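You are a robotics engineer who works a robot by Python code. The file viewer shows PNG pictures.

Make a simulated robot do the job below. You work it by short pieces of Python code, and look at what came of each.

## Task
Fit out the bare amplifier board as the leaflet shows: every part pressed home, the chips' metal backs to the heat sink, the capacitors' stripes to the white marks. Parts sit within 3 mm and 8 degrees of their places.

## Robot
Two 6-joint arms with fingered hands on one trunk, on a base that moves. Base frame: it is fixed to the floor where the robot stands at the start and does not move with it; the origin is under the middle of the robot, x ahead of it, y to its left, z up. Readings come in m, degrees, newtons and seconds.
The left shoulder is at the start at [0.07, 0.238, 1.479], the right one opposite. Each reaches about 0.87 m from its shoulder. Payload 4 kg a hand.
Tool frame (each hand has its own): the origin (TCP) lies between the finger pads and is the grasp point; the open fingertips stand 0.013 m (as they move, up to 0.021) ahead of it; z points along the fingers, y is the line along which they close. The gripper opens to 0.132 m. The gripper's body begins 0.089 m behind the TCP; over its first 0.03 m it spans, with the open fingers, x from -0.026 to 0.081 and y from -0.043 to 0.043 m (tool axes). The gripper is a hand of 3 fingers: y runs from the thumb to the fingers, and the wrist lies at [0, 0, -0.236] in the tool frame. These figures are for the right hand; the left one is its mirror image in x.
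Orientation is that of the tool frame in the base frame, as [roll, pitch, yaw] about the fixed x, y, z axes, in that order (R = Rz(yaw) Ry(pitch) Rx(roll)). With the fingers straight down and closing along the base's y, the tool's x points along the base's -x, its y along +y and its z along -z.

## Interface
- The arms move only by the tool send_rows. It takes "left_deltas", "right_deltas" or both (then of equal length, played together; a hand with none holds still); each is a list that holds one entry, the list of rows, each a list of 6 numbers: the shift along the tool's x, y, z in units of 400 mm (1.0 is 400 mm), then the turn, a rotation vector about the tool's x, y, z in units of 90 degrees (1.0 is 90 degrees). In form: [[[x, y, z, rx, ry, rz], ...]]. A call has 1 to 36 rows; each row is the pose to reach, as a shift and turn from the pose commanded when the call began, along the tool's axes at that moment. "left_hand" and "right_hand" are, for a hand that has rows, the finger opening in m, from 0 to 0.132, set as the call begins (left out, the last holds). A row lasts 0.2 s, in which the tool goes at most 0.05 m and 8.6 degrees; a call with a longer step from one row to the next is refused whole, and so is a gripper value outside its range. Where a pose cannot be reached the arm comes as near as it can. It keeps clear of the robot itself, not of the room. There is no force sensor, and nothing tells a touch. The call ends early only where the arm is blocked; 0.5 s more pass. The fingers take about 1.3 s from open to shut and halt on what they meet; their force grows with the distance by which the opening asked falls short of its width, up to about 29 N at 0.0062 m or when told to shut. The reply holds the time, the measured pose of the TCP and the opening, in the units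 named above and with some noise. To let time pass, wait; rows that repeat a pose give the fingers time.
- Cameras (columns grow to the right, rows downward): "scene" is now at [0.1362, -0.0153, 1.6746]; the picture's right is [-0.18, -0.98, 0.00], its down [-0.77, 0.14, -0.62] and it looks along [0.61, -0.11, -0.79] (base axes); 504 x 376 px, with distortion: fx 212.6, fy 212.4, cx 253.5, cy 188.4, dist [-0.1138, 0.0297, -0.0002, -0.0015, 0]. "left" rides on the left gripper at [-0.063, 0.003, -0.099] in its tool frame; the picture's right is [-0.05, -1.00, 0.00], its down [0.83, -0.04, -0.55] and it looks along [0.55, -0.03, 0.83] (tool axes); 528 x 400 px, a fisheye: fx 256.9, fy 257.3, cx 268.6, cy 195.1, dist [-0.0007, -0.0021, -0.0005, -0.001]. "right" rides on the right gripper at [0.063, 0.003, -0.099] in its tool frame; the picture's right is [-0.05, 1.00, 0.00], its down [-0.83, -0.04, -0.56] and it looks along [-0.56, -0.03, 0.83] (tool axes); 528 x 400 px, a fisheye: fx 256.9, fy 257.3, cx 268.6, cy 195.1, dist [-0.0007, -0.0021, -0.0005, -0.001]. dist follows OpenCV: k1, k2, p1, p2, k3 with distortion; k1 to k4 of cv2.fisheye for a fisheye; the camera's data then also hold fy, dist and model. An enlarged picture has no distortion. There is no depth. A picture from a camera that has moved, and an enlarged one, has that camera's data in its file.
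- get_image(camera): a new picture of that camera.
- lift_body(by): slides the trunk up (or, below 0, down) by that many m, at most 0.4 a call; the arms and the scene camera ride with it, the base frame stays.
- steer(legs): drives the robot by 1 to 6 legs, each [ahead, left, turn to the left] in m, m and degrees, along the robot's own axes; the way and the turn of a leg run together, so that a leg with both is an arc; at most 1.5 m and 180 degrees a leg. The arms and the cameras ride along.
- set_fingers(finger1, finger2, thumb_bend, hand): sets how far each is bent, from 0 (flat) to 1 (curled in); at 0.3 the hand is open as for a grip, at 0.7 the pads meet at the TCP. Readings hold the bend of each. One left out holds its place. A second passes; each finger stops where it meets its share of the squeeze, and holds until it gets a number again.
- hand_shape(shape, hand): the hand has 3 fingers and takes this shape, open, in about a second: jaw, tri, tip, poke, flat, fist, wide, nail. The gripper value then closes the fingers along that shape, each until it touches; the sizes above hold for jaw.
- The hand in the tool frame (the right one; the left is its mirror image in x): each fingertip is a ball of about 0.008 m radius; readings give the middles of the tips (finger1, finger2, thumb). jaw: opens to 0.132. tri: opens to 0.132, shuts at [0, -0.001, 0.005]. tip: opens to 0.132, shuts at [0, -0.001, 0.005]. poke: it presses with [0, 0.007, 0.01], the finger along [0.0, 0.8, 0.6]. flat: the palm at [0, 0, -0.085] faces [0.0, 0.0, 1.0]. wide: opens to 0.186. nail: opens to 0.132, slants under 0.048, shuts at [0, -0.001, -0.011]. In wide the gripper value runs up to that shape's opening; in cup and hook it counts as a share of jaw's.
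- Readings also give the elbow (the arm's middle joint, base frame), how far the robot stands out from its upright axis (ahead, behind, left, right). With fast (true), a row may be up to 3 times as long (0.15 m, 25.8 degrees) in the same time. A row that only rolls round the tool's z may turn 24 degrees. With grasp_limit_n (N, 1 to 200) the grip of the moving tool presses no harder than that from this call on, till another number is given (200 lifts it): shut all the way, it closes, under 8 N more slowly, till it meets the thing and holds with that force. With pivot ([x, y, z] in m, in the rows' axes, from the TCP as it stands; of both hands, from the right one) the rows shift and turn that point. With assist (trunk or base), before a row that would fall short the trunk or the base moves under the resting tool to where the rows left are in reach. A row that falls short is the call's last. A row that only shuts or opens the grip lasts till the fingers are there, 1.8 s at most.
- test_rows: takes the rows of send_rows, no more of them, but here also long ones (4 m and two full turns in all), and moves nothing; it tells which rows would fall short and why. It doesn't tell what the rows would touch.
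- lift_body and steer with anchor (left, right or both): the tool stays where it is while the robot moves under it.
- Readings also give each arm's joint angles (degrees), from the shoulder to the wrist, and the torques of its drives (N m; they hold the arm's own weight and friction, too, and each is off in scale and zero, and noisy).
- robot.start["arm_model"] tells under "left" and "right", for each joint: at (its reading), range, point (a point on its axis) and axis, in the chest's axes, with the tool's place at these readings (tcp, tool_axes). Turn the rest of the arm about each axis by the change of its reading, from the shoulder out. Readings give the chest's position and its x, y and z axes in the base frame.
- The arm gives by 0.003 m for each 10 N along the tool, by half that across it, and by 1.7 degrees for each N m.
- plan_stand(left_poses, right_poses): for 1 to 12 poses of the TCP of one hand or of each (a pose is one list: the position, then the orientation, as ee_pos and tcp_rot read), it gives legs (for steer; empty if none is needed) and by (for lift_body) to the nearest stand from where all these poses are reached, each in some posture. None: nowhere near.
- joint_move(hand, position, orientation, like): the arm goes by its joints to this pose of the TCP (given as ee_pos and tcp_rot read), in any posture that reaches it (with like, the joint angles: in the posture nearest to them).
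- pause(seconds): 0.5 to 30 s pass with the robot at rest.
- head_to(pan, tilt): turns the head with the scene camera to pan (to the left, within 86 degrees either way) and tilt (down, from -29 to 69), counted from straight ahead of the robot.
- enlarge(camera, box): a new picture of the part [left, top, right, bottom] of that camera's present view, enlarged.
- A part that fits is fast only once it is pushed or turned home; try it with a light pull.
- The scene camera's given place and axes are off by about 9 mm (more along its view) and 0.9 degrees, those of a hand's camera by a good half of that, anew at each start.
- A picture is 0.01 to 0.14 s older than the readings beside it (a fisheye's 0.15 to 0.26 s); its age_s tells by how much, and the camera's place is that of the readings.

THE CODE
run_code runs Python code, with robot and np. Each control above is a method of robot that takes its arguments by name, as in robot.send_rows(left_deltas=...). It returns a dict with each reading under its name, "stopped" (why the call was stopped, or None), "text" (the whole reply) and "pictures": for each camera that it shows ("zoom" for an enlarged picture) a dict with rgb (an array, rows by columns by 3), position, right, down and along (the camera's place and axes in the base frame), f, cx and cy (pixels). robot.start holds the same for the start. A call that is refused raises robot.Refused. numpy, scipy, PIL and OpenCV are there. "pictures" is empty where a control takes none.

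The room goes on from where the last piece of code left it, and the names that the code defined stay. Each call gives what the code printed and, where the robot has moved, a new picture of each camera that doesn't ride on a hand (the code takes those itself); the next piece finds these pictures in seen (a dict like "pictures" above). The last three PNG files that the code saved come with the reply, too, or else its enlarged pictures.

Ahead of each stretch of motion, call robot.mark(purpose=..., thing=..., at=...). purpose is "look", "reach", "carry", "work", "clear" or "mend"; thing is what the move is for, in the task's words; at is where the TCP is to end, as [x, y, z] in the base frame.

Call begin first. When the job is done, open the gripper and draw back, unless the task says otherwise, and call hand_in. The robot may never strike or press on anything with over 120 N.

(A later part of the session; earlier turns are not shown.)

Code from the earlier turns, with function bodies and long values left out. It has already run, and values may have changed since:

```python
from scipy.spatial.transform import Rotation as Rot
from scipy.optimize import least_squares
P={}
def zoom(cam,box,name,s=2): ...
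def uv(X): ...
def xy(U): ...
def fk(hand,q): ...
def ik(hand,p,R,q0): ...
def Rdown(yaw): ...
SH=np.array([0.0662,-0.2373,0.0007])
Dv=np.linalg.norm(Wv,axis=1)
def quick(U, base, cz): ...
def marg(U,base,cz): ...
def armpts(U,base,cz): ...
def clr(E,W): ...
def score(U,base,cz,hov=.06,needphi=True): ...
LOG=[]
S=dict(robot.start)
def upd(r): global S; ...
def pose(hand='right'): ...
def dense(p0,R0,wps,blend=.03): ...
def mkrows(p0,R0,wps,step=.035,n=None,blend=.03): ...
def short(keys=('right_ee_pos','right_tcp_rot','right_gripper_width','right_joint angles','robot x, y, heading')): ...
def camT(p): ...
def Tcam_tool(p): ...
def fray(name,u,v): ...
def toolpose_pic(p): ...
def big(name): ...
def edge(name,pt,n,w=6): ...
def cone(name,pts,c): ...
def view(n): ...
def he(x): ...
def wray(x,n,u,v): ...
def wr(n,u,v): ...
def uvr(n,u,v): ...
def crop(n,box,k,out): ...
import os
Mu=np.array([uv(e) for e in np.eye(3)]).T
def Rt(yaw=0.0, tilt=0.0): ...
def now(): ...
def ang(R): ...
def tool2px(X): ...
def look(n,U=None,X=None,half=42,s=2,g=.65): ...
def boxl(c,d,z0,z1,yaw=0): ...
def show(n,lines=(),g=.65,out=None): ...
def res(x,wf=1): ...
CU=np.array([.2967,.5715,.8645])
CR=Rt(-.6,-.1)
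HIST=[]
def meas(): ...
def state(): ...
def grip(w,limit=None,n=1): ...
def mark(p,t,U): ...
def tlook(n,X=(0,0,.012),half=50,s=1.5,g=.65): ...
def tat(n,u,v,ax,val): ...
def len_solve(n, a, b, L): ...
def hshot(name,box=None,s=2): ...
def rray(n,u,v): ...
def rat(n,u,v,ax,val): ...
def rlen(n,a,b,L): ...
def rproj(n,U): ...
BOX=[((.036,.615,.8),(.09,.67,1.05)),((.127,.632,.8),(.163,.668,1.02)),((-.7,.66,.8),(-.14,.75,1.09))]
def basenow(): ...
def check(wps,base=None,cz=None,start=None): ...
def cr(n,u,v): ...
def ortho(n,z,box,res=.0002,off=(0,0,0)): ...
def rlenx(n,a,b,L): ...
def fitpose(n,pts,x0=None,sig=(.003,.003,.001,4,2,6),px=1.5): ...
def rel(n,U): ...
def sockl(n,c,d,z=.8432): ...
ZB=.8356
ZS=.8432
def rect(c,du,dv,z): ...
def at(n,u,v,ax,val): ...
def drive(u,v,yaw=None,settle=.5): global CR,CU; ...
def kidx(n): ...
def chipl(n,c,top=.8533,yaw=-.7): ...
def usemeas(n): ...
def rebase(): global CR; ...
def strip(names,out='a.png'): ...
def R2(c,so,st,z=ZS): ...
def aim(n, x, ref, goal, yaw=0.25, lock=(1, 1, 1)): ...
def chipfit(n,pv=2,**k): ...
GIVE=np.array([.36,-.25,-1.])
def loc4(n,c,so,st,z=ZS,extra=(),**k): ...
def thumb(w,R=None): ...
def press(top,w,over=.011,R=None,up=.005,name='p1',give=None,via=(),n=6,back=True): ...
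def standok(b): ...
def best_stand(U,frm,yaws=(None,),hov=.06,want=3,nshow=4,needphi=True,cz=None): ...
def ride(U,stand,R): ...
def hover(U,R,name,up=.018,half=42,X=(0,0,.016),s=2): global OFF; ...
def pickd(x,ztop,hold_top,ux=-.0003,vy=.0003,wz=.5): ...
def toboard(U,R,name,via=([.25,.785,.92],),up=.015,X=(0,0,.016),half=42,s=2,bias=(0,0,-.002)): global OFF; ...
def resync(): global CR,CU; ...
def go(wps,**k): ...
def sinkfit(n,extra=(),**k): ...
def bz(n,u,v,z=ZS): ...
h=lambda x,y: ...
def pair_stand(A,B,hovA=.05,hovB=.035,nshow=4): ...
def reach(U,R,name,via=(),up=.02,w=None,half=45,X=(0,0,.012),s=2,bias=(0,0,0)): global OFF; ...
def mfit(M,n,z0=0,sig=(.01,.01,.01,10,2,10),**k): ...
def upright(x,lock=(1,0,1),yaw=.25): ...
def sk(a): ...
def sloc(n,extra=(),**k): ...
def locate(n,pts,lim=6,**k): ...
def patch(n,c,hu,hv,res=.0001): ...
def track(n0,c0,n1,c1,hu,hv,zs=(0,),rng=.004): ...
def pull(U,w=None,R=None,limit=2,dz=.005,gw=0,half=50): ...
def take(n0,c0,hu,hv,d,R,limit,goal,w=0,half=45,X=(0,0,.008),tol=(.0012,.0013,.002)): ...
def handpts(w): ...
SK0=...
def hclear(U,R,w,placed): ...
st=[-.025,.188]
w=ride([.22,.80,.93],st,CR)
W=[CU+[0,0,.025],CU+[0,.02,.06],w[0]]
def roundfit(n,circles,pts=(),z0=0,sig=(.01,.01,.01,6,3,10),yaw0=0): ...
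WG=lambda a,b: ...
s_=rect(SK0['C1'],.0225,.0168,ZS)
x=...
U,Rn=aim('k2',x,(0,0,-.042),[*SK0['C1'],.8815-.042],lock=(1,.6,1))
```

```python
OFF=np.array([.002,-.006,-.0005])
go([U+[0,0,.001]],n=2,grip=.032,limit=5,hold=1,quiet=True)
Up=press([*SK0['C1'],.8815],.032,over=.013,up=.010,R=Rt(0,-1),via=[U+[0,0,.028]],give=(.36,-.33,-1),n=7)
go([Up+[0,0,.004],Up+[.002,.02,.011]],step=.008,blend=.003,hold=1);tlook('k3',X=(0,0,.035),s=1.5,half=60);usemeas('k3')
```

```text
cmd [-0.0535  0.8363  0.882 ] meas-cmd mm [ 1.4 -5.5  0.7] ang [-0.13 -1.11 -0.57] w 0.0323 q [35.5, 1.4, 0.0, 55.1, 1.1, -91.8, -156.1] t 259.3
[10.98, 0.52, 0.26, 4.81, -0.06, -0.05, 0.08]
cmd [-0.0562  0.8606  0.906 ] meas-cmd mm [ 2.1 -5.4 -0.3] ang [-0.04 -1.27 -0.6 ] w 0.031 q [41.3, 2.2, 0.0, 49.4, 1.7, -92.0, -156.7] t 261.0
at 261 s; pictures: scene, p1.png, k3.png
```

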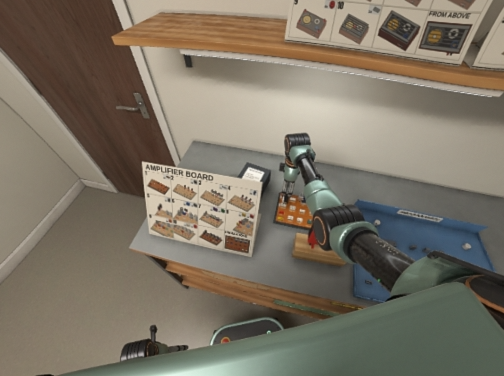

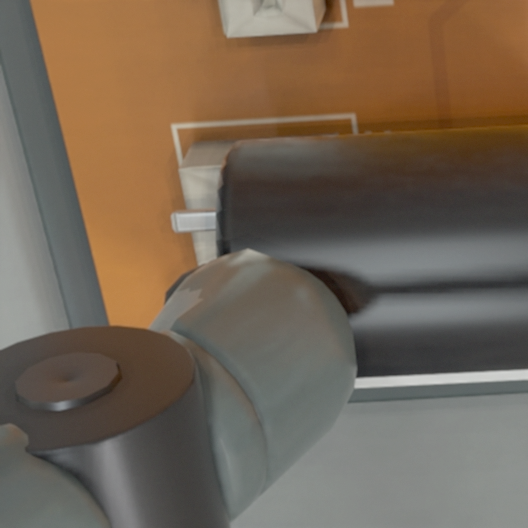

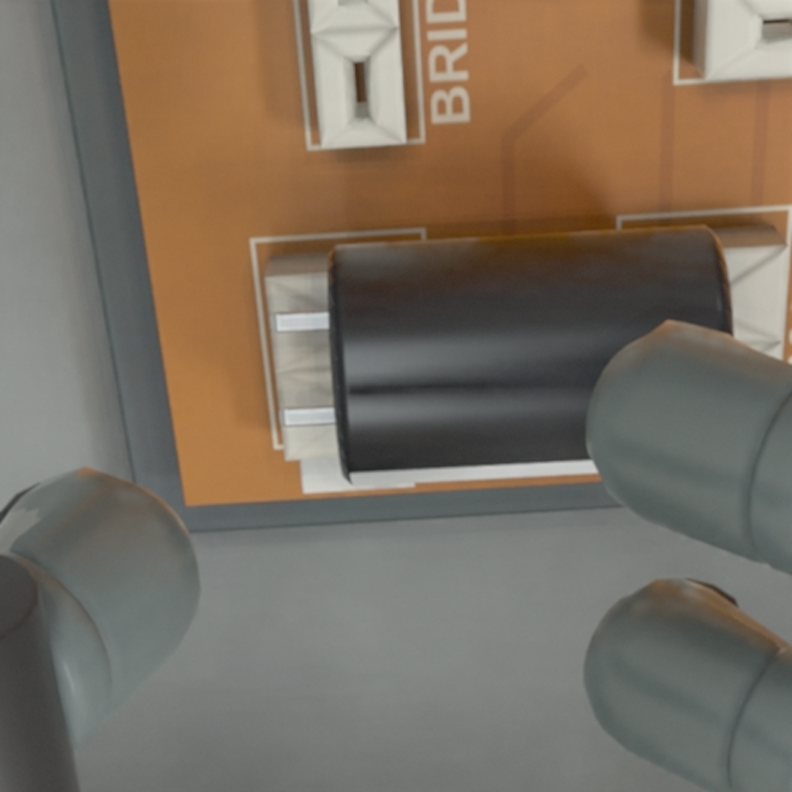

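```python
s1_=rect(SK0['C1'],.0225,.0168,ZS);s2_=rect(SK0['C2'],.0225,.0168,ZS)
T=locate('k3',[((-.0319,.8598,ZS),(322,148)),((-.0317,.8509,ZS),(406,143)),((-.076,.8812,ZB),(186,505)),(s1_['nb'],(267,275)),(s1_['fb'],(286,460)),(s2_['nf'],(787,243))])
o_=rray('k3',0,0)[0]+T
near=[rray('k3',*p)[1] for p in[(350,244),(520,236),(700,227)]];far=[rray('k3',*p)[1] for p in[(360,484),(470,478),(590,473)]]
def f(x):
    a=np.array([np.sin(x[2]),np.cos(x[2]),x[3]]);c=np.array([x[0],.84,x[1]]);out=[]
    for d_,r in[(d_,.0125) for d_ in near]+[(d_,.0128) for d_ in far]:
        n=np.cross(a,d_);n/=np.linalg.norm(n);out.append(abs((c-o_)@n)-r)
    return np.r_[np.array(out)/.0001,x[3]/.02,(x[1]-.855)/.002]
s=least_squares(f,[-.056,.855,0,0],x_scale=.001);print(s.x,np.degrees(s.x[2]));zc=s.x[1]
for nm,p,z in[('pin R tip',(276,322),zc),('pin L tip',(285,416),zc),('bottom top edge',(331,340),zc+.0125),('top top edge',(733,335),zc+.012),('bottom near',(335,246),zc+.003),('top near',(714,229),zc+.003)]:print(nm,bz('k3',*p,z))
zoom('scene',[270,185,310,215],'a',2)
```

```text
k3 TCP in board frame [-0.0521  0.8538  0.9053] minus reading [ 0.7 -1.1 -0.1] minus cmd [ 4.1 -6.8 -0.8] rms 1.4
[-0.052   0.8544  0.0073 -0.0003] 0.4179072667539466
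pin R tip [-0.0466  0.8657]
pin L tip [-0.0573  0.8658]
bottom top edge [-0.0444  0.8593]
top top edge [-0.0464  0.8194]
bottom near [-0.038   0.8587]
top near [-0.0384  0.8201]
at 261 s; pictures: a.png
```

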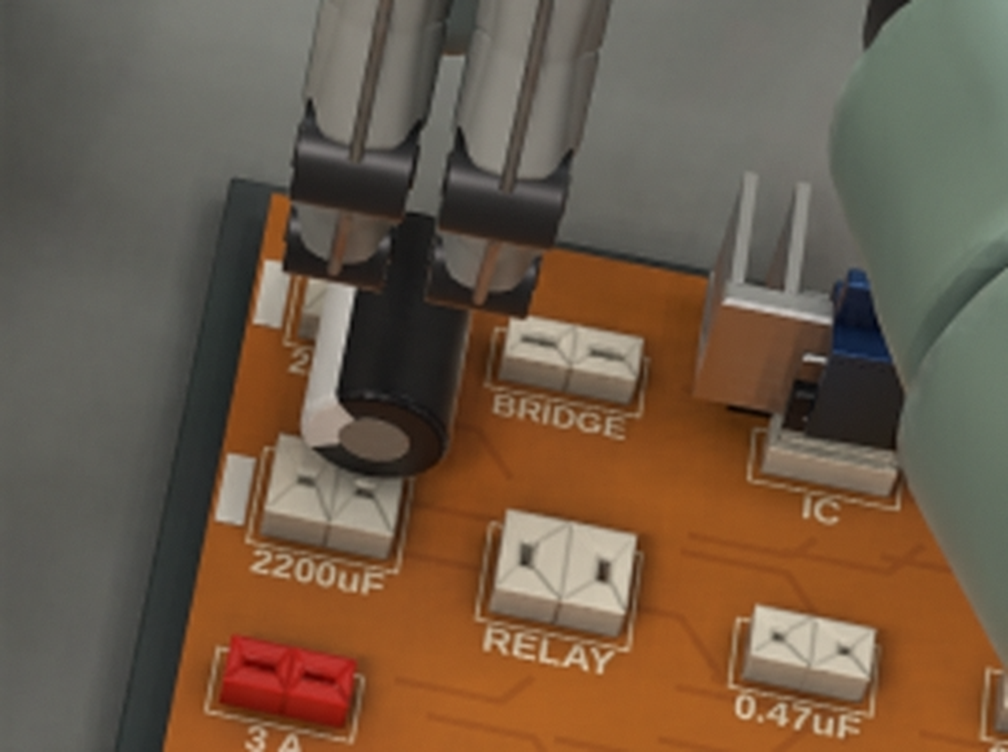

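```python
import inspect
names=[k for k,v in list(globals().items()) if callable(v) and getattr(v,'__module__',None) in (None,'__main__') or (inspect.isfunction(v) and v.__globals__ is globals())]
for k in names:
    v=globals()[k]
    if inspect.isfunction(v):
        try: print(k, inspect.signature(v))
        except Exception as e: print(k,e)
state()
```

```text
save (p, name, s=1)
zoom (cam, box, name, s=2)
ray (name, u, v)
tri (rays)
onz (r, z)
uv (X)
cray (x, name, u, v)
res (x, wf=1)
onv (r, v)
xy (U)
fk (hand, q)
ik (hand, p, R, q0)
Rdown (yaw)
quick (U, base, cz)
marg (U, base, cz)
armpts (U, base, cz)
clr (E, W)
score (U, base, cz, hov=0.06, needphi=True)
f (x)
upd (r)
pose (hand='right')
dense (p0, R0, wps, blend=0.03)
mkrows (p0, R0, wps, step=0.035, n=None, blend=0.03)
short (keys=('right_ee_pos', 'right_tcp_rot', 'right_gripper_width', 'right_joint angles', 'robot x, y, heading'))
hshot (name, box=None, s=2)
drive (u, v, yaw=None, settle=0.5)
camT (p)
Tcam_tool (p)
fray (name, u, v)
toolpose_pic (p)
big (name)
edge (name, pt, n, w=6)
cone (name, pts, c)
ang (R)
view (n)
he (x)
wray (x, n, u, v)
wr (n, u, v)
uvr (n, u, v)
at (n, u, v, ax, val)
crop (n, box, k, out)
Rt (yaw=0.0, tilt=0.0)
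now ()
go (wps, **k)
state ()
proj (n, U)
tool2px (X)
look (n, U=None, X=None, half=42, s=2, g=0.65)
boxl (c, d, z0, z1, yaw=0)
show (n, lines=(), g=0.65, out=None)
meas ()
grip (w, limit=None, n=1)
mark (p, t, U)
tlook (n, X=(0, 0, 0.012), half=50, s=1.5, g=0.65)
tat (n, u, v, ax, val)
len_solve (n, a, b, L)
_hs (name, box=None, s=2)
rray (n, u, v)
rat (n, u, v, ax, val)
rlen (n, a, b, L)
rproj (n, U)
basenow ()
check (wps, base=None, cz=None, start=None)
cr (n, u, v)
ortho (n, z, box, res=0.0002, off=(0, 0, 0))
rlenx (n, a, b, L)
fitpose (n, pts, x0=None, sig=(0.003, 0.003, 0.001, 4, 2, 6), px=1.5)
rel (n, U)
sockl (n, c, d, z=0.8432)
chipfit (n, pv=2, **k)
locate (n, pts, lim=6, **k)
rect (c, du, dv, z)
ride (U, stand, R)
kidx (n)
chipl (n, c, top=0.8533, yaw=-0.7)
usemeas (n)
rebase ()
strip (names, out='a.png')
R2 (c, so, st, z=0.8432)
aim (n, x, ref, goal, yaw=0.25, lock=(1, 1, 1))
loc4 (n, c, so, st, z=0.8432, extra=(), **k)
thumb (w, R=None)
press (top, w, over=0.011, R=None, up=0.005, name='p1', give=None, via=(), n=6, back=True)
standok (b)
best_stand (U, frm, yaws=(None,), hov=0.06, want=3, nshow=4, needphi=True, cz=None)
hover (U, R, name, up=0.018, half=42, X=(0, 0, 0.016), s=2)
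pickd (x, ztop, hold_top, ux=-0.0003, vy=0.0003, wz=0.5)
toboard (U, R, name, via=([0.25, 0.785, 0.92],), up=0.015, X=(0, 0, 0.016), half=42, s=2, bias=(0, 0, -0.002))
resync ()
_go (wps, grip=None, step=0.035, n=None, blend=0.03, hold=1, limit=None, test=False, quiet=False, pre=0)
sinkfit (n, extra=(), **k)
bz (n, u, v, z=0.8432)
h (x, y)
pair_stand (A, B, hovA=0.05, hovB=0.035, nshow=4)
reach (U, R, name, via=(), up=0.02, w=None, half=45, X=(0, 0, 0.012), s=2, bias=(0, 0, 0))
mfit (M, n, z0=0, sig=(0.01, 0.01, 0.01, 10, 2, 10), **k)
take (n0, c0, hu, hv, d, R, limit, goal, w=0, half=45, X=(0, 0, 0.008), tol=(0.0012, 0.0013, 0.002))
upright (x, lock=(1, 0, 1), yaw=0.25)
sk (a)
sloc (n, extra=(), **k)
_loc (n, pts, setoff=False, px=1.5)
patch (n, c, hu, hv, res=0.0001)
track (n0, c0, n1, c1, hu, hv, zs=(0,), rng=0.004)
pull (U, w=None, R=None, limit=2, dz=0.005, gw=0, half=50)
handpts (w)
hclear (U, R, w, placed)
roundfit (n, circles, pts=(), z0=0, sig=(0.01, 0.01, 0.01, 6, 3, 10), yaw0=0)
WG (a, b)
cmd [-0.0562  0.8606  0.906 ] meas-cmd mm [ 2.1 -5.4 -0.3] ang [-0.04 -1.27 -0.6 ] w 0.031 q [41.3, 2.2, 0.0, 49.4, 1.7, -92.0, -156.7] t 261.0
at 261 s; pictures: none, as the robot has not moved
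```

```python
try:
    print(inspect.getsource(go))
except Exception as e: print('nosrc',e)
import dis
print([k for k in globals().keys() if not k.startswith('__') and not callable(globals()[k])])
r=robot.get_image(camera='right'); 
from PIL import Image
Image.fromarray(r['pictures']['right']['rgb']).resize((1056,800)).save('h.png')
r2=robot.get_image(camera='scene')
Image.fromarray(r2['pictures']['scene']['rgb']).resize((1008,752)).save('s.png')
print(r['text'])
print(S['text'] if 'text' in S else S.keys())
```

```text
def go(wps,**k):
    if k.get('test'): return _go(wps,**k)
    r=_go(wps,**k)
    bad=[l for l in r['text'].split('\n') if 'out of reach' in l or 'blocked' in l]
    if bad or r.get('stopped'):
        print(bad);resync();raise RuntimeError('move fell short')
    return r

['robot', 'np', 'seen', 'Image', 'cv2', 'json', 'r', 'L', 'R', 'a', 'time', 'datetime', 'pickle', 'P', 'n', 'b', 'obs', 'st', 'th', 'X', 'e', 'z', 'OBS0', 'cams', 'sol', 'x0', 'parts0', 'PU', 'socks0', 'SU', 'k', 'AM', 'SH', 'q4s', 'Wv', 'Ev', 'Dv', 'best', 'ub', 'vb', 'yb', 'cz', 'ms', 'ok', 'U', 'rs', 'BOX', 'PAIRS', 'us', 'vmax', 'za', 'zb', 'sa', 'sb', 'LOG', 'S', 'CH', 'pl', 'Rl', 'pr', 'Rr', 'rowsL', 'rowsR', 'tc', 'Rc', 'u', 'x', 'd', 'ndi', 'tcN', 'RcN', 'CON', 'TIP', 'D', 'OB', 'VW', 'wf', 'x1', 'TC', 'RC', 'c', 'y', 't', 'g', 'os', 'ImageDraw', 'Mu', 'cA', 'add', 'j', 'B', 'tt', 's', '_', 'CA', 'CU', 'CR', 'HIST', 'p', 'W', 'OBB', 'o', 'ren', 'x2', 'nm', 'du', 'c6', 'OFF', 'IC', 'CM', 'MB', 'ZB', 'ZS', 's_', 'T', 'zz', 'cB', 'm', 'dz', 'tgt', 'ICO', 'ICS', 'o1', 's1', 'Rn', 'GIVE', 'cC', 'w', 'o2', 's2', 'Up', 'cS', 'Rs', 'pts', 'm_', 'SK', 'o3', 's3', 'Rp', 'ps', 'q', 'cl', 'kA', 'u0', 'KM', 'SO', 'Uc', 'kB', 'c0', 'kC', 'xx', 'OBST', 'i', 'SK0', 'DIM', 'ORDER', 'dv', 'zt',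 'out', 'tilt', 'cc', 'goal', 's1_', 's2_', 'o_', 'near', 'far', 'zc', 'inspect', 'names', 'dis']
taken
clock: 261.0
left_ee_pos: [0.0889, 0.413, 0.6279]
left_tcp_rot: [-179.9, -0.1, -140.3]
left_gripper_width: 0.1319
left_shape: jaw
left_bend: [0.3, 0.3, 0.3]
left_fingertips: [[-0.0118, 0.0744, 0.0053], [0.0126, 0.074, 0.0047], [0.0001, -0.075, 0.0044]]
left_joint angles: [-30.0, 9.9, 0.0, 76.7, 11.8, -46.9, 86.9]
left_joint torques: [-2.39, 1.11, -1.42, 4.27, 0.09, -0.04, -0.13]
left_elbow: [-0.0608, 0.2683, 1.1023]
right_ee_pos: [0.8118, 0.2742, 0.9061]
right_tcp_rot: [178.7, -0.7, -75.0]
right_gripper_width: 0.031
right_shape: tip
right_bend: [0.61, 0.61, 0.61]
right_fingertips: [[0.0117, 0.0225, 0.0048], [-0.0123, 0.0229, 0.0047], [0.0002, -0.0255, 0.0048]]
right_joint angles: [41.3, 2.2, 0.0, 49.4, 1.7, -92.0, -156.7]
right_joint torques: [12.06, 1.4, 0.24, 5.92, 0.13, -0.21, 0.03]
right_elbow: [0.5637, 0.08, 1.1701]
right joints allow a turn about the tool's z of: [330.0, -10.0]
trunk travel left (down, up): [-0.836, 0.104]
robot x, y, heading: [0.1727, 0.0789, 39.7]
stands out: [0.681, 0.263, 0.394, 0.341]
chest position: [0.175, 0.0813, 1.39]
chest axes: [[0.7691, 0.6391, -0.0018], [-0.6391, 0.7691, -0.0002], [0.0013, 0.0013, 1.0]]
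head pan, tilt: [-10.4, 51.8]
at 261 s; pictures: h.png, s.png
```

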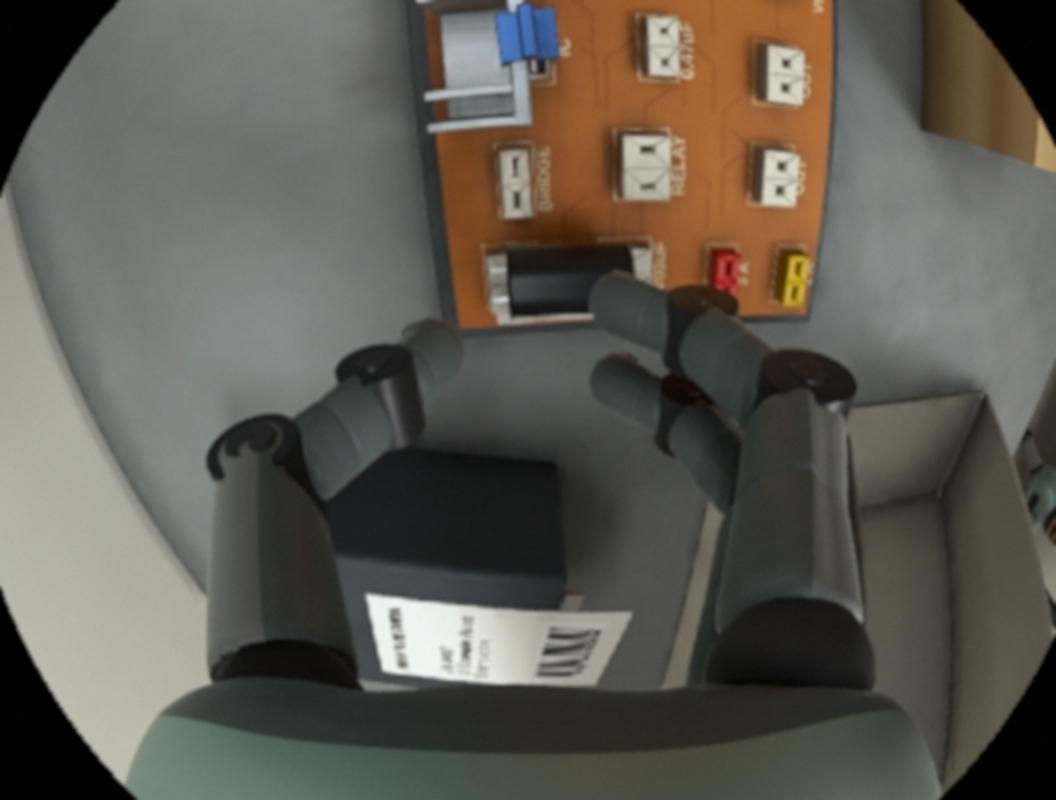

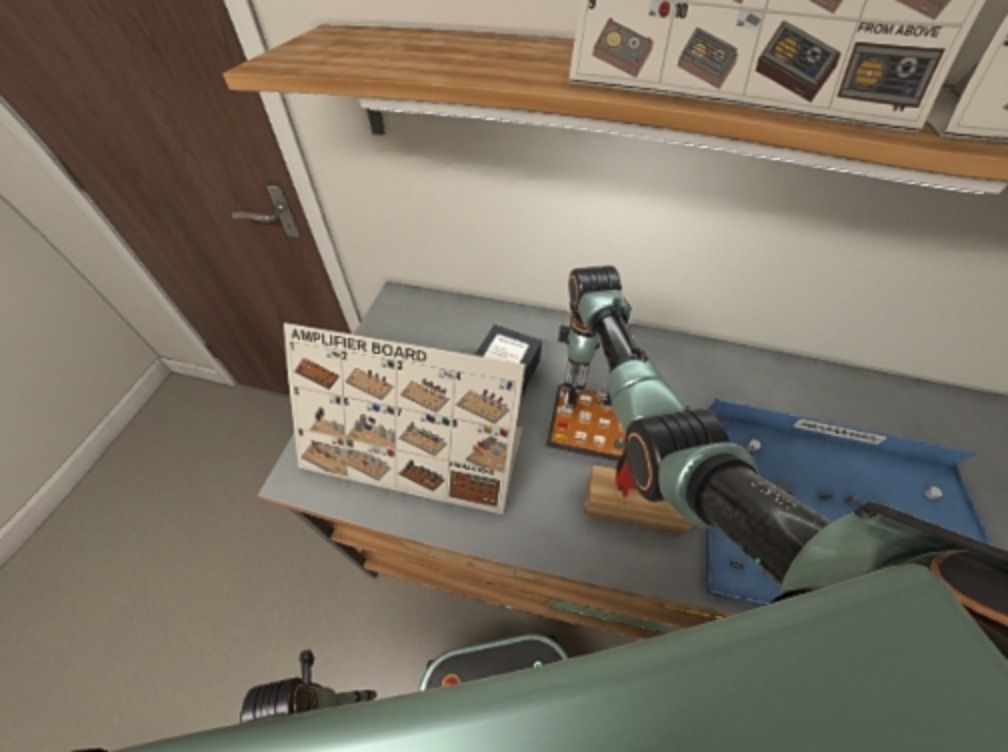

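```python
for l in LOG[-14:]:
    print(l['clock'],uv(np.array(l['right_ee_pos'])).round(4),l['right_gripper_width'],l['right_bend'],l['right_joint torques'],l['right_fingertips'])
for h_ in HIST[-10:]: print(h_[0],((h_[1]-h_[0])*1000).round(1))
print(list(P.keys())[-15:], [ (k,P[k]['S']['clock']) for k in list(P.keys()) if 'S' in P[k] and P[k]['S']['clock']>235])
print(Dv.max(),SH,BOX)
```

```text
238.2 [0.4213 0.5741 0.9177] 0.0335 [0.6, 0.6, 0.59] [2.11, 10.95, 0.26, 4.16, 0.13, 0.06, 0.07] [[0.0117, 0.025, 0.0057], [-0.012, 0.0255, 0.0057], [-0.0003, -0.026, 0.0039]]
239.3 [0.4188 0.5748 0.8884] 0.0335 [0.6, 0.6, 0.59] [1.95, 10.19, 0.23, 4.57, 0.17, 0.04, 0.09] [[0.0117, 0.025, 0.0057], [-0.012, 0.0255, 0.0057], [-0.0003, -0.026, 0.0039]]
240.7 [0.4206 0.5722 0.8668] 0.0335 [0.6, 0.6, 0.59] [2.37, 9.34, 0.17, 4.74, 0.02, -0.16, 0.08] [[0.0117, 0.025, 0.0057], [-0.012, 0.0255, 0.0057], [-0.0003, -0.026, 0.0039]]
241.4 [0.4213 0.5755 0.8682] 0.0335 [0.6, 0.6, 0.59] [1.91, 8.83, 0.29, 4.51, 0.04, -0.06, 0.05] [[0.0117, 0.025, 0.0057], [-0.012, 0.0255, 0.0057], [-0.0003, -0.026, 0.0039]]
242.9 [0.4213 0.5752 0.868 ] 0.0195 [0.65, 0.66, 0.64] [2.44, 9.22, 0.25, 4.57, 0.05, -0.07, 0.02] [[0.0116, 0.0164, 0.0048], [-0.0118, 0.0153, 0.0039], [-0.0009, -0.0185, 0.0042]]
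245.4 [0.4368 0.7368 0.9317] 0.0192 [0.65, 0.66, 0.64] [6.54, 11.64, 0.27, 4.86, -0.01, 0.03, 0.08] [[0.0116, 0.0164, 0.0048], [-0.0123, 0.0145, 0.0052], [0.0002, -0.0182, 0.0029]]
247.6 [0.2082 0.7969 0.9326] 0.0192 [0.65, 0.66, 0.64] [7.03, 11.24, 0.21, 4.81, -0.06, -0.2, 0.05] [[0.0116, 0.0164, 0.0048], [-0.0123, 0.0145, 0.0052], [0.0002, -0.0182, 0.0029]]
251.2 [-0.0568  0.8589  0.8981] 0.0179 [0.65, 0.67, 0.64] [12.6, 1.3, 0.25, 5.68, 0.05, -0.1, 0.03] [[0.0116, 0.0164, 0.0048], [-0.0116, 0.0147, 0.0045], [-0.0002, -0.019, 0.0042]]
252.9 [-0.0582  0.861   0.8834] 0.0182 [0.66, 0.67, 0.64] [10.54, 1.21, 0.24, 4.55, -0.02, -0.06, 0.04] [[0.0116, 0.0164, 0.0048], [-0.0116, 0.0147, 0.0045], [-0.0001, -0.0174, 0.0042]]
254.2 [-0.057   0.8593  0.877 ] 0.0185 [0.66, 0.67, 0.64] [9.3, 2.35, 0.24, 3.35, -0.23, 0.11, 0.01] [[0.012, 0.0154, 0.0041], [-0.0121, 0.0129, 0.0038], [-0.0001, -0.0174, 0.0042]]
255.3 [-0.056   0.8599  0.8807] 0.031 [0.61, 0.61, 0.6] [12.54, 1.27, 0.19, 5.34, 0.02, 0.03, 0.04] [[0.0117, 0.0225, 0.0048], [-0.0123, 0.0218, 0.0046], [0.0003, -0.0256, 0.0042]]
257.2 [-0.0563  0.8328  0.8957] 0.0319 [0.61, 0.61, 0.6] [11.48, 0.22, 0.26, 5.85, 0.03, -0.03, 0.04] [[0.0117, 0.0225, 0.0048], [-0.0123, 0.0229, 0.0047], [0.0003, -0.0256, 0.0042]]
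259.3 [-0.052   0.8306  0.8833] 0.0323 [0.61, 0.61, 0.6] [10.98, 0.52, 0.26, 4.81, -0.06, -0.05, 0.08] [[0.0117, 0.0225, 0.0048], [-0.0123, 0.0229, 0.0047], [0.0003, -0.0256, 0.0042]]
261.0 [-0.0547  0.8551  0.9061] 0.031 [0.61, 0.61, 0.61] [12.06, 1.4, 0.24, 5.92, 0.13, -0.21, 0.03] [[0.0117, 0.0225, 0.0048], [-0.0123, 0.0229, 0.0047], [0.0002, -0.0255, 0.0048]]
[0.4212 0.5765 0.8841] [-2.1 -1.9  4.5]
[0.4208 0.5774 0.8643] [-1.  -2.3  3.9]
[0.4365 0.7399 0.93  ] [-1.2 -2.2  1.7]
[0.2082 0.8013 0.93  ] [-0.3 -4.3  2.7]
[-0.0572  0.8656  0.8977] [ 0.6 -6.8 -0.3]
[-0.0592  0.8661  0.8825] [ 0.8 -5.1  1.8]
[-0.057   0.8646  0.8735] [ 0.1 -4.7  4.1]
[-0.0535  0.8363  0.882 ] [ 1.4 -5.5  0.7]
[-0.0562  0.8606  0.906 ] [ 2.1 -5.4 -0.3]
[-0.0562  0.8606  0.906 ] [ 2.1 -5.4 -0.3]
['g6', 'g7', 'g8', 'g9', 'g10', 'g11', 'g12', 'g13', 'g14', 'g15', 'g16', 'g17', 'k1', 'k2', 'k3'] [('d2', 252.9), ('d3', 254.2), ('p1', 259.3), ('k1', 239.3), ('k2', 251.2), ('k3', 261.0)]
0.6388822906991504 [ 0.0662 -0.2373  0.0007] [((0.036, 0.615, 0.8), (0.09, 0.67, 1.05)), ((0.127, 0.632, 0.8), (0.163, 0.668, 1.02)), ((-0.7, 0.66, 0.8), (-0.14, 0.75, 1.09))]
at 261 s; pictures: none, as the robot has not moved
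```

```python
for n_ in ['k2','d2','d3']: show(n_,out=n_+'x.png'); print(n_,P[n_]['rgb'].shape,P[n_]['s'])
show('k3',out='k3x.png')
ims=[Image.open(n_+'x.png') for n_ in ['d2','d3']]
Image.fromarray(np.hstack([np.asarray(i.resize((800,800))) for i in ims])).save('a.png')
os.remove('d2x.png');os.remove('d3x.png')
```

```text
k2 (528, 528, 3) 2
d2 (528, 528, 3) 1
d3 (528, 528, 3) 1
at 261 s; pictures: k2x.png, k3x.png, a.png
```

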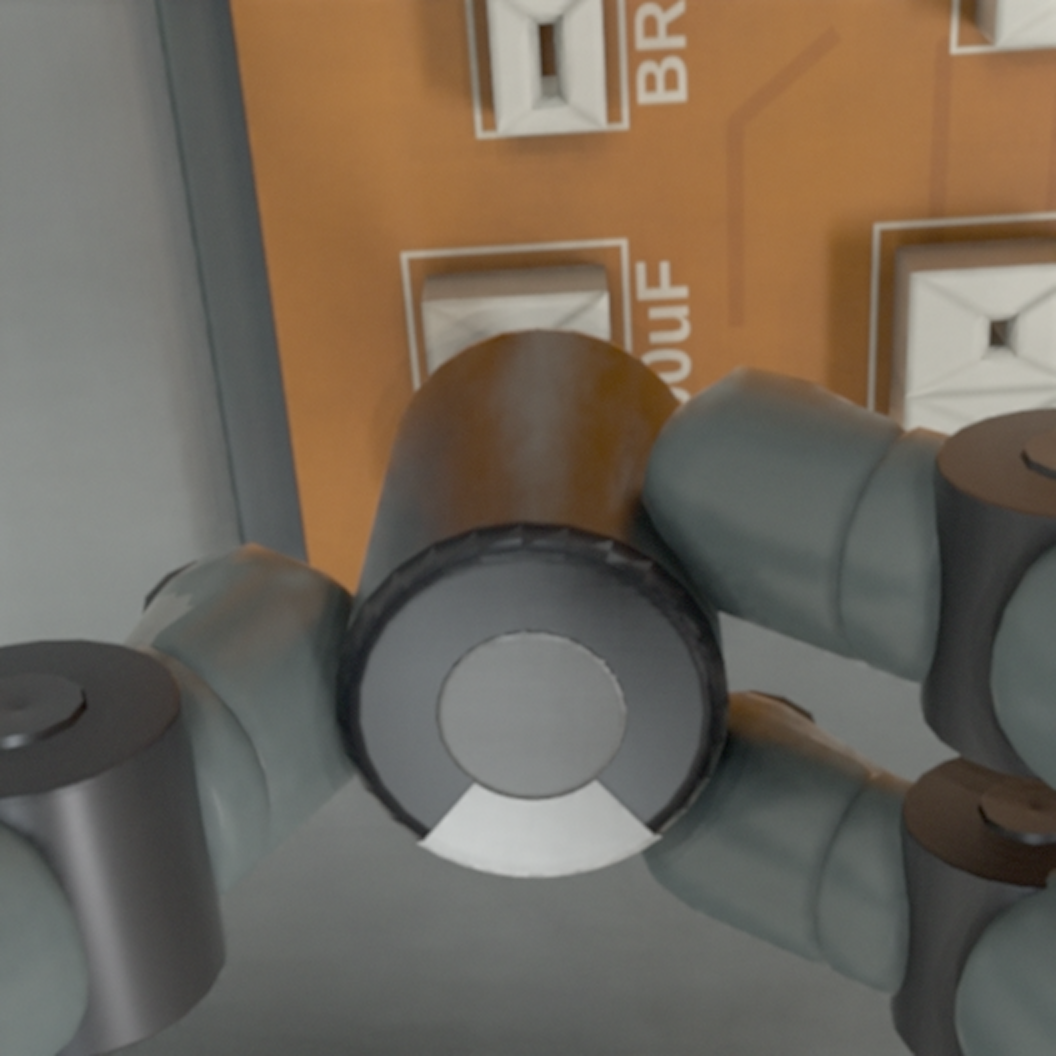

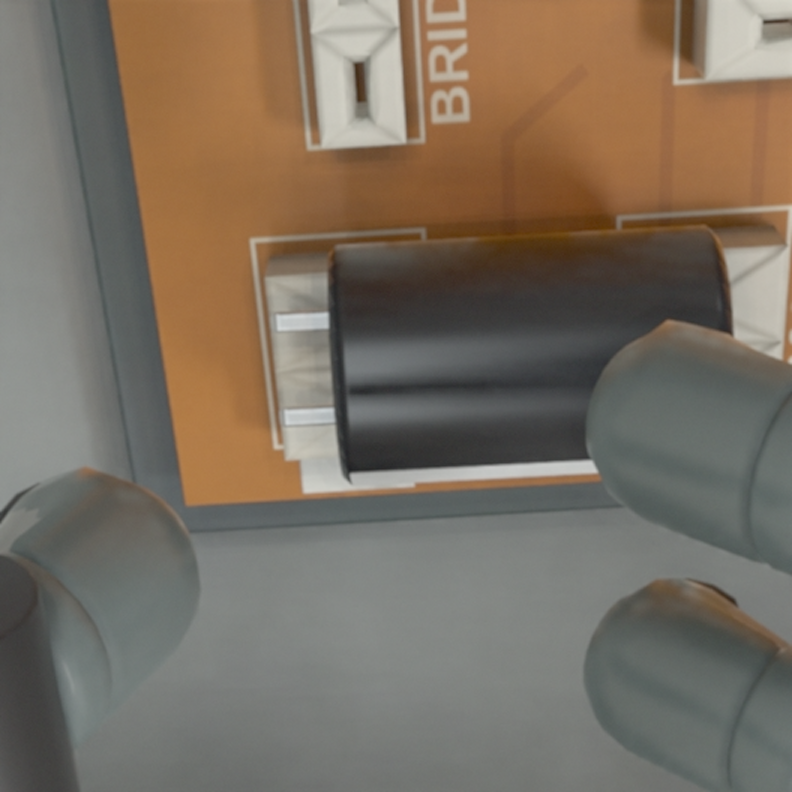

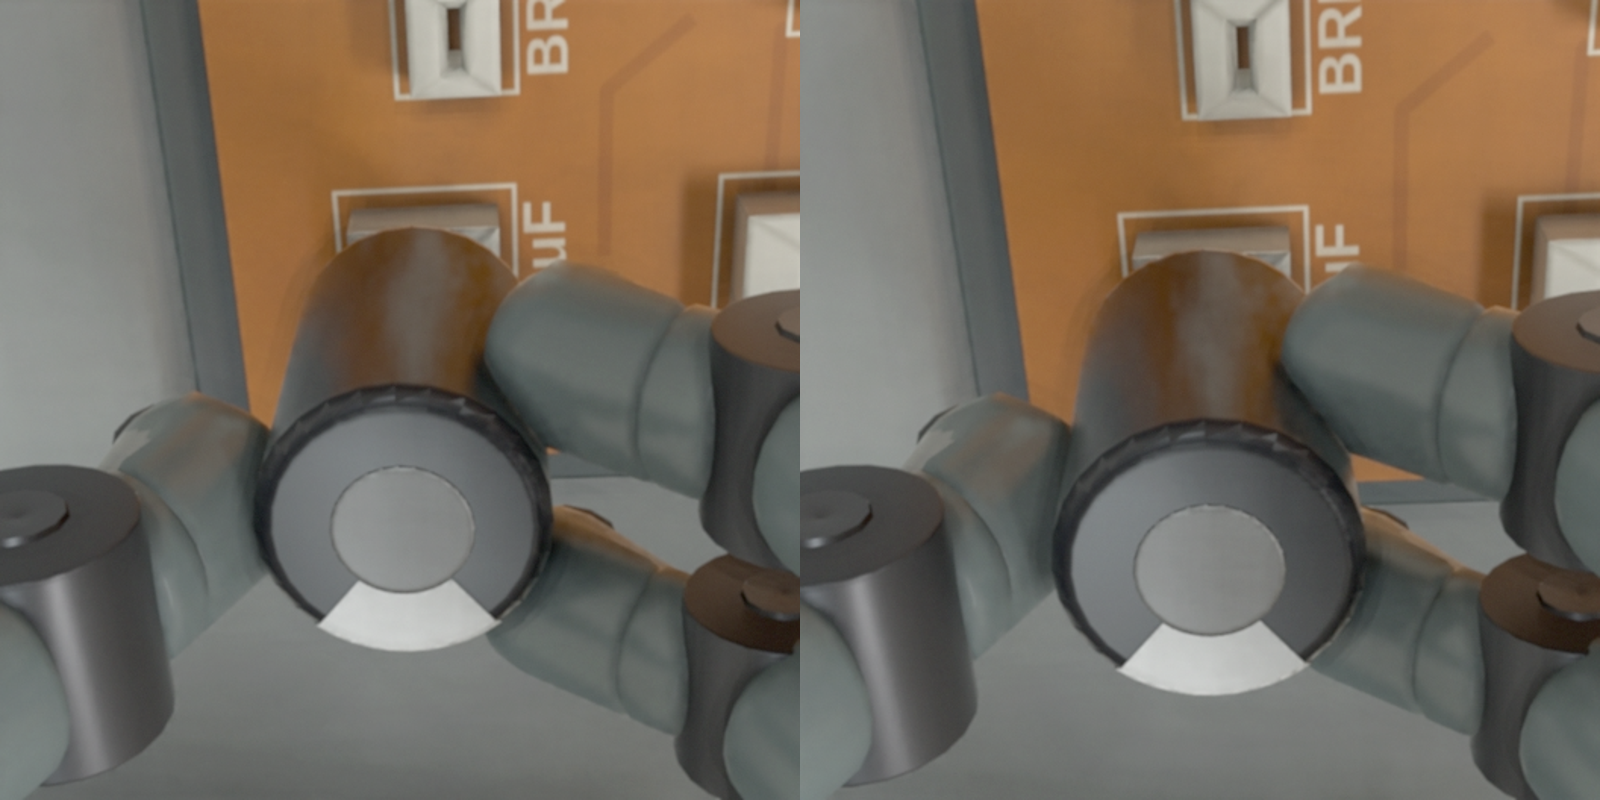

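```python
def chestT(base,cz):
    a=np.radians(base[2]);f=np.array([-np.sin(a),np.cos(a),0]);l=np.array([-np.cos(a),-np.sin(a),0])
    return np.array([base[0],base[1],cz])+f*.003,np.c_[f,l,[0,0,1.]]
def ikU(U,R,base,cz,q0):
    o,A=chestT(base,cz);q,e=ik('right',A.T@(np.array(U)-o),A.T@Mu@R,q0);_,_,pts=fk('right',q);return q,e,o+A@pts[3],o+A@pts[5]
def pathik(wps,base=None,cz=None,q0=None,start=None,n=8,verbose=True):
    base=basenow() if base is None else base;cz=S['chest position'][2] if cz is None else cz;q=np.array(S['right_joint angles'] if q0 is None else q0,float)
    U0,R0=(CU,CR) if start is None else start;Q=[];mc=9;me=0
    for U1,R1 in wps:
        d=Rot.from_matrix(R1@R0.T).as_rotvec()
        for t in np.linspace(0,1,n+1)[1:]:
            R=Rot.from_rotvec(d*t).as_matrix()@R0;U=np.array(U0)*(1-t)+np.array(U1)*t;q,e,E,W=ikU(U,R,base,cz,q);Q.append(q);mc=min(mc,clr(E,W));me=max(me,e)
        if verbose: print(' at',np.round(U1,3),'q',q.round(0),'err',round(e,1),'clr',round(clr(E,W),3),'elbow',E.round(3))
        U0,R0=U1,R1
    Q=np.array(Q)
    if verbose: print(' min',Q.min(0).round(0),'max',Q.max(0).round(0),'maxstep',np.abs(np.diff(Q,axis=0)).max().round(0),'err',round(me,1),'clr',round(mc,3))
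    return q
print(basenow(),ikU(meas()[0],CR,basenow(),1.39,S['right_joint angles'])[:2])
for b in [basenow(),(-.08,.187,24.7),(-.08,.2,15)]:
  for th in (45,50):
    print('base',b,'th',th)
    pathik([((-.052,.815,.885),Rt(-90,th)),((-.052,.838,.859),Rt(-90,th)),((-.052,.84,.93),Rt(-90,10)),((.25,.785,.93),Rt(-90,0)),((.42,.62,.92),Rt(-90,-25)),((.4215,.5745,.852),Rt(-90,th-90)),((.4215,.59,.90),Rt(-60,-20)),((.4215,.5735,.868),Rt(0,0))],base=np.array(b))
```

```text
[-0.0315  0.1872 24.7   ] (array([  41.5561,    2.3806,    0.    ,   48.3731,    2.1832,  -91.0237, -156.8812]), np.float64(2.913691324947487e-13))
base [-0.0315  0.1872 24.7   ] th 45
 at [-0.052  0.815  0.885] q [  1.  10.   0.  90.  27. -49. -72.] err 0.0 clr -0.037 elbow [0.19  0.404 1.075]
 at [-0.052  0.838  0.859] q [  5.  10.   0.  80.  30. -44. -76.] err 0.0 clr -0.034 elbow [0.18  0.427 1.079]
 at [-0.052  0.84   0.93 ] q [ 28.   4.   0.  74.   7. -93. -66.] err 0.0 clr 0.039 elbow [0.1   0.521 1.124]
 at [0.25  0.785 0.93 ] q [  3.  48.   0.  88.  48. -92. -67.] err 0.0 clr 0.153 elbow [0.354 0.486 1.178]
 at [0.42 0.62 0.92] q [-48.  90.   0.  95.  79. -67. -55.] err 1.6 clr 0.178 elbow [0.438 0.501 1.368]
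 at [0.422 0.574 0.852] q [ -14.   43.    0.   79.   26. -109.  -73.] err 0.0 clr 0.105 elbow [0.366 0.417 1.157]
 at [0.422 0.59  0.9  ] q [-55.  90.   0.  96.  78. -59. -82.] err 15.2 clr 0.172 elbow [0.439 0.499 1.366]
 at [0.422 0.574 0.868] q [ -66.   88.    0.   91.   88.  -30. -154.] err 41.6 clr 0.212 elbow [0.445 0.486 1.359]
 min [ -66.    4.    0.   53.    7. -109. -154.] max [ 38.  90.   0.  98.  88. -30. -55.] maxstep 16.0 err 41.6 clr -0.042
base [-0.0315  0.1872 24.7   ] th 50
 at [-0.052  0.815  0.885] q [ 13. -18.   0.  70. -66. -64. -45.] err 0.0 clr -0.041 elbow [0.024 0.397 1.1  ]
 at [-0.052  0.838  0.859] q [ 19. -15.   0.  58. -65. -61. -38.] err 0.0 clr -0.042 elbow [0.027 0.432 1.107]
 at [-0.052  0.84   0.93 ] q [ 31.  -2.   0.  69. -10. -95. -66.] err 0.0 clr 0.046 elbow [0.064 0.52  1.134]
 at [0.25  0.785 0.93 ] q [  3.  48.   0.  88.  48. -92. -67.] err 0.0 clr 0.153 elbow [0.354 0.486 1.178]
 at [0.42 0.62 0.92] q [ -53.   90.    0.   74.  124.  -63. -100.] err 2.8 clr 0.288 elbow [0.439 0.5   1.367]
 at [0.422 0.574 0.852] q [  -9.   55.    0.   45.   78.  -99. -109.] err 0.0 clr 0.261 elbow [0.392 0.46  1.203]
 at [0.422 0.59  0.9  ] q [ -59.   90.    0.   77.  124.  -55. -129.] err 17.0 clr 0.274 elbow [0.44  0.497 1.365]
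 at [0.422 0.574 0.868] q [ -66.   88.    0.   91.   88.  -30. -154.] err 41.6 clr 0.212 elbow [0.445 0.486 1.359]
 min [ -66.  -18.    0.   45.  -66. -102. -154.] max [ 34.  90.   0.  91. 124. -30. -38.] maxstep 19.0 err 41.6 clr -0.042
base (-0.08, 0.187, 24.7) th 45
 at [-0.052  0.815  0.885] q [ -3.  18.   0.  92.  35. -47. -72.] err 0.0 clr -0.036 elbow [0.189 0.405 1.084]
 at [-0.052  0.838  0.859] q [  2.  17.   0.  82.  38. -43. -78.] err 0.0 clr -0.034 elbow [0.173 0.425 1.085]
 at [-0.052  0.84   0.93 ] q [ 25.  10.   0.  78.  13. -94. -67.] err 0.0 clr 0.034 elbow [0.092 0.519 1.117]
 at [0.25  0.785 0.93 ] q [ -1.  55.   0.  85.  55. -86. -70.] err 0.0 clr 0.154 elbow [0.335 0.482 1.207]
 at [0.42 0.62 0.92] q [-50.  90.   0.  87.  83. -65. -63.] err 8.3 clr 0.175 elbow [0.39  0.5   1.368]
 at [0.422 0.574 0.852] q [ -16.   48.    0.   73.   30. -103.  -76.] err 0.0 clr 0.104 elbow [0.335 0.422 1.176]
 at [0.422 0.59  0.9  ] q [-57.  90.   0.  87.  85. -57. -93.] err 21.3 clr 0.171 elbow [0.391 0.498 1.366]
 at [0.422 0.574 0.868] q [ -66.   85.    0.   80.  110.  -32. -182.] err 41.9 clr 0.23 elbow [0.402 0.473 1.353]
 min [ -66.   10.    0.   59.   13. -103. -182.] max [ 34.  90.   0.  92. 110. -32. -61.] maxstep 18.0 err 42.9 clr -0.042
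base (-0.08, 0.187, 24.7) th 50
 at [-0.052  0.815  0.885] q [  8. -14.   0.  78. -60. -63. -49.] err 0.0 clr -0.041 elbow [0.008 0.384 1.086]
 at [-0.052  0.838  0.859] q [ 13. -11.   0.  67. -60. -61. -44.] err 0.0 clr -0.042 elbow [0.01  0.416 1.091]
 at [-0.052  0.84   0.93 ] q [ 27.   4.   0.  75.  -5. -97. -68.] err 0.0 clr 0.039 elbow [0.052 0.516 1.121]
 at [0.25  0.785 0.93 ] q [ -1.  55.   0.  85.  55. -86. -70.] err 0.0 clr 0.154 elbow [0.335 0.482 1.207]
 at [0.42 0.62 0.92] q [ -43.   82.    0.   64.  114.  -73. -105.] err 0.0 clr 0.287 elbow [0.399 0.473 1.336]
 at [0.422 0.574 0.852] q [  15.   52.    0.   11.   57.  -98. -130.] err 0.0 clr 0.198 elbow [0.304 0.529 1.211]
 at [0.422 0.59  0.9  ] q [ -63.   90.    0.   69.  132.  -56. -140.] err 11.4 clr 0.277 elbow [0.392 0.495 1.364]
 at [0.422 0.574 0.868] q [ -66.   85.    0.   80.  110.  -32. -182.] err 41.9 clr 0.23 elbow [0.402 0.473 1.353]
 min [ -66.  -14.    0.   11.  -60. -100. -182.] max [ 30.  90.   0.  88. 132. -32. -44.] maxstep 23.0 err 41.9 clr -0.042
base (-0.08, 0.2, 15) th 45
 at [-0.052  0.815  0.885] q [  4.   4.   0.  87.  29. -53. -83.] err 0.0 clr -0.037 elbow [0.141 0.387 1.074]
 at [-0.052  0.838  0.859] q [  9.   5.   0.  76.  32. -48. -88.] err 0.0 clr -0.036 elbow [0.135 0.413 1.08 ]
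 at [-0.052  0.84   0.93 ] q [ 31.  -3.   0.  70.   2. -92. -73.] err 0.0 clr 0.046 elbow [0.065 0.508 1.132]
 at [0.25  0.785 0.93 ] q [ 15.  36.   0.  81.  35. -98. -80.] err 0.0 clr 0.137 elbow [0.287 0.471 1.147]
 at [0.42 0.62 0.92] q [-13.  59.   0.  89.  47. -98. -76.] err 0.0 clr 0.18 elbow [0.399 0.392 1.223]
 at [0.422 0.574 0.852] q [  -2.   36.    0.   71.    9. -109.  -87.] err 0.0 clr 0.102 elbow [0.308 0.4   1.131]
 at [0.422 0.59  0.9  ] q [-29.  69.   0.  93.  59. -81. -99.] err 0.0 clr 0.185 elbow [0.428 0.379 1.276]
 at [0.422 0.574 0.868] q [ -59.   90.    0.   91.   89.  -33. -164.] err 14.6 clr 0.229 elbow [0.437 0.426 1.365]
 min [ -59.   -3.    0.   47.    2. -109. -164.] max [ 42.  90.   0.  97.  89. -33. -73.] maxstep 14.0 err 14.6 clr -0.042
base (-0.08, 0.2, 15) th 50
 at [-0.052  0.815  0.885] q [ 11. -23.   0.  70. -70. -57. -50.] err 0.6 clr -0.041 elbow [-0.012  0.379  1.107]
 at [-0.052  0.838  0.859] q [ 17. -20.   0.  57. -70. -56. -42.] err 0.0 clr -0.042 elbow [-0.004  0.415  1.112]
 at [-0.052  0.84   0.93 ] q [ 33.  -9.   0.  66. -15. -93. -72.] err 0.0 clr 0.059 elbow [0.032 0.506 1.141]
 at [0.25  0.785 0.93 ] q [ 15.  36.   0.  81.  35. -98. -80.] err 0.0 clr 0.137 elbow [0.287 0.471 1.147]
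 at [0.42 0.62 0.92] q [ -6.  62.   0.  65.  76. -96. -99.] err 0.0 clr 0.282 elbow [0.401 0.415 1.238]
 at [0.422 0.574 0.852] q [  22.   46.    0.   21.   46. -102. -124.] err 0.0 clr 0.213 elbow [0.326 0.495 1.196]
 at [0.422 0.59  0.9  ] q [ -26.   71.    0.   75.   88.  -78. -124.] err 0.0 clr 0.274 elbow [0.429 0.389 1.283]
 at [0.422 0.574 0.868] q [ -59.   90.    0.   91.   89.  -33. -164.] err 14.6 clr 0.229 elbow [0.437 0.426 1.365]
 min [ -59.  -23.    0.   21.  -70. -104. -164.] max [ 37.  90.   0.  91. 100. -33. -42.] maxstep 21.0 err 14.6 clr -0.042
at 261 s; pictures: none, as the robot has not moved
```

```python
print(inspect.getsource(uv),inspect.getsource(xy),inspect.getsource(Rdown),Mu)
used=set()
for k,v in list(globals().items()):
    if inspect.isfunction(v) and v.__globals__ is globals():
        def walk(c):
            for i_ in dis.get_instructions(c):
                if i_.opname=='LOAD_GLOBAL' and i_.argval in globals() and not callable(globals()[i_.argval]): used.add(i_.argval)
            for cc_ in c.co_consts:
                if hasattr(cc_,'co_code'): walk(cc_)
        walk(v.__code__)
print(sorted(used))
```

```text
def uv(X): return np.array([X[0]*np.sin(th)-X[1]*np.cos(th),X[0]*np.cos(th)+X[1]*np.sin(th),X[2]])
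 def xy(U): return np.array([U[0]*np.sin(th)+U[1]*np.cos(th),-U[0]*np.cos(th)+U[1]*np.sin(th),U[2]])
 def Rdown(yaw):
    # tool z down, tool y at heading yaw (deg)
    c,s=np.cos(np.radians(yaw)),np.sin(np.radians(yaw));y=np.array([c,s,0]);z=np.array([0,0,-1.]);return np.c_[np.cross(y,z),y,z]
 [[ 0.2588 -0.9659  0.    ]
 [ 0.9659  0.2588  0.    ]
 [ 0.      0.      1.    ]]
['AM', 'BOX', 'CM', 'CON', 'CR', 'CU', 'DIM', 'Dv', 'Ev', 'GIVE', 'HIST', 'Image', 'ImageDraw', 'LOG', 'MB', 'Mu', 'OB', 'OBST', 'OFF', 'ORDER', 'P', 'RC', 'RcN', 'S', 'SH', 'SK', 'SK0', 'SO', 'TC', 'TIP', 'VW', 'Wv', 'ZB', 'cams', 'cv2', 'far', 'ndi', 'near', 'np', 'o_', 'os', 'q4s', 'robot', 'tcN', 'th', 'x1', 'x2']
at 261 s; pictures: none, as the robot has not moved
```

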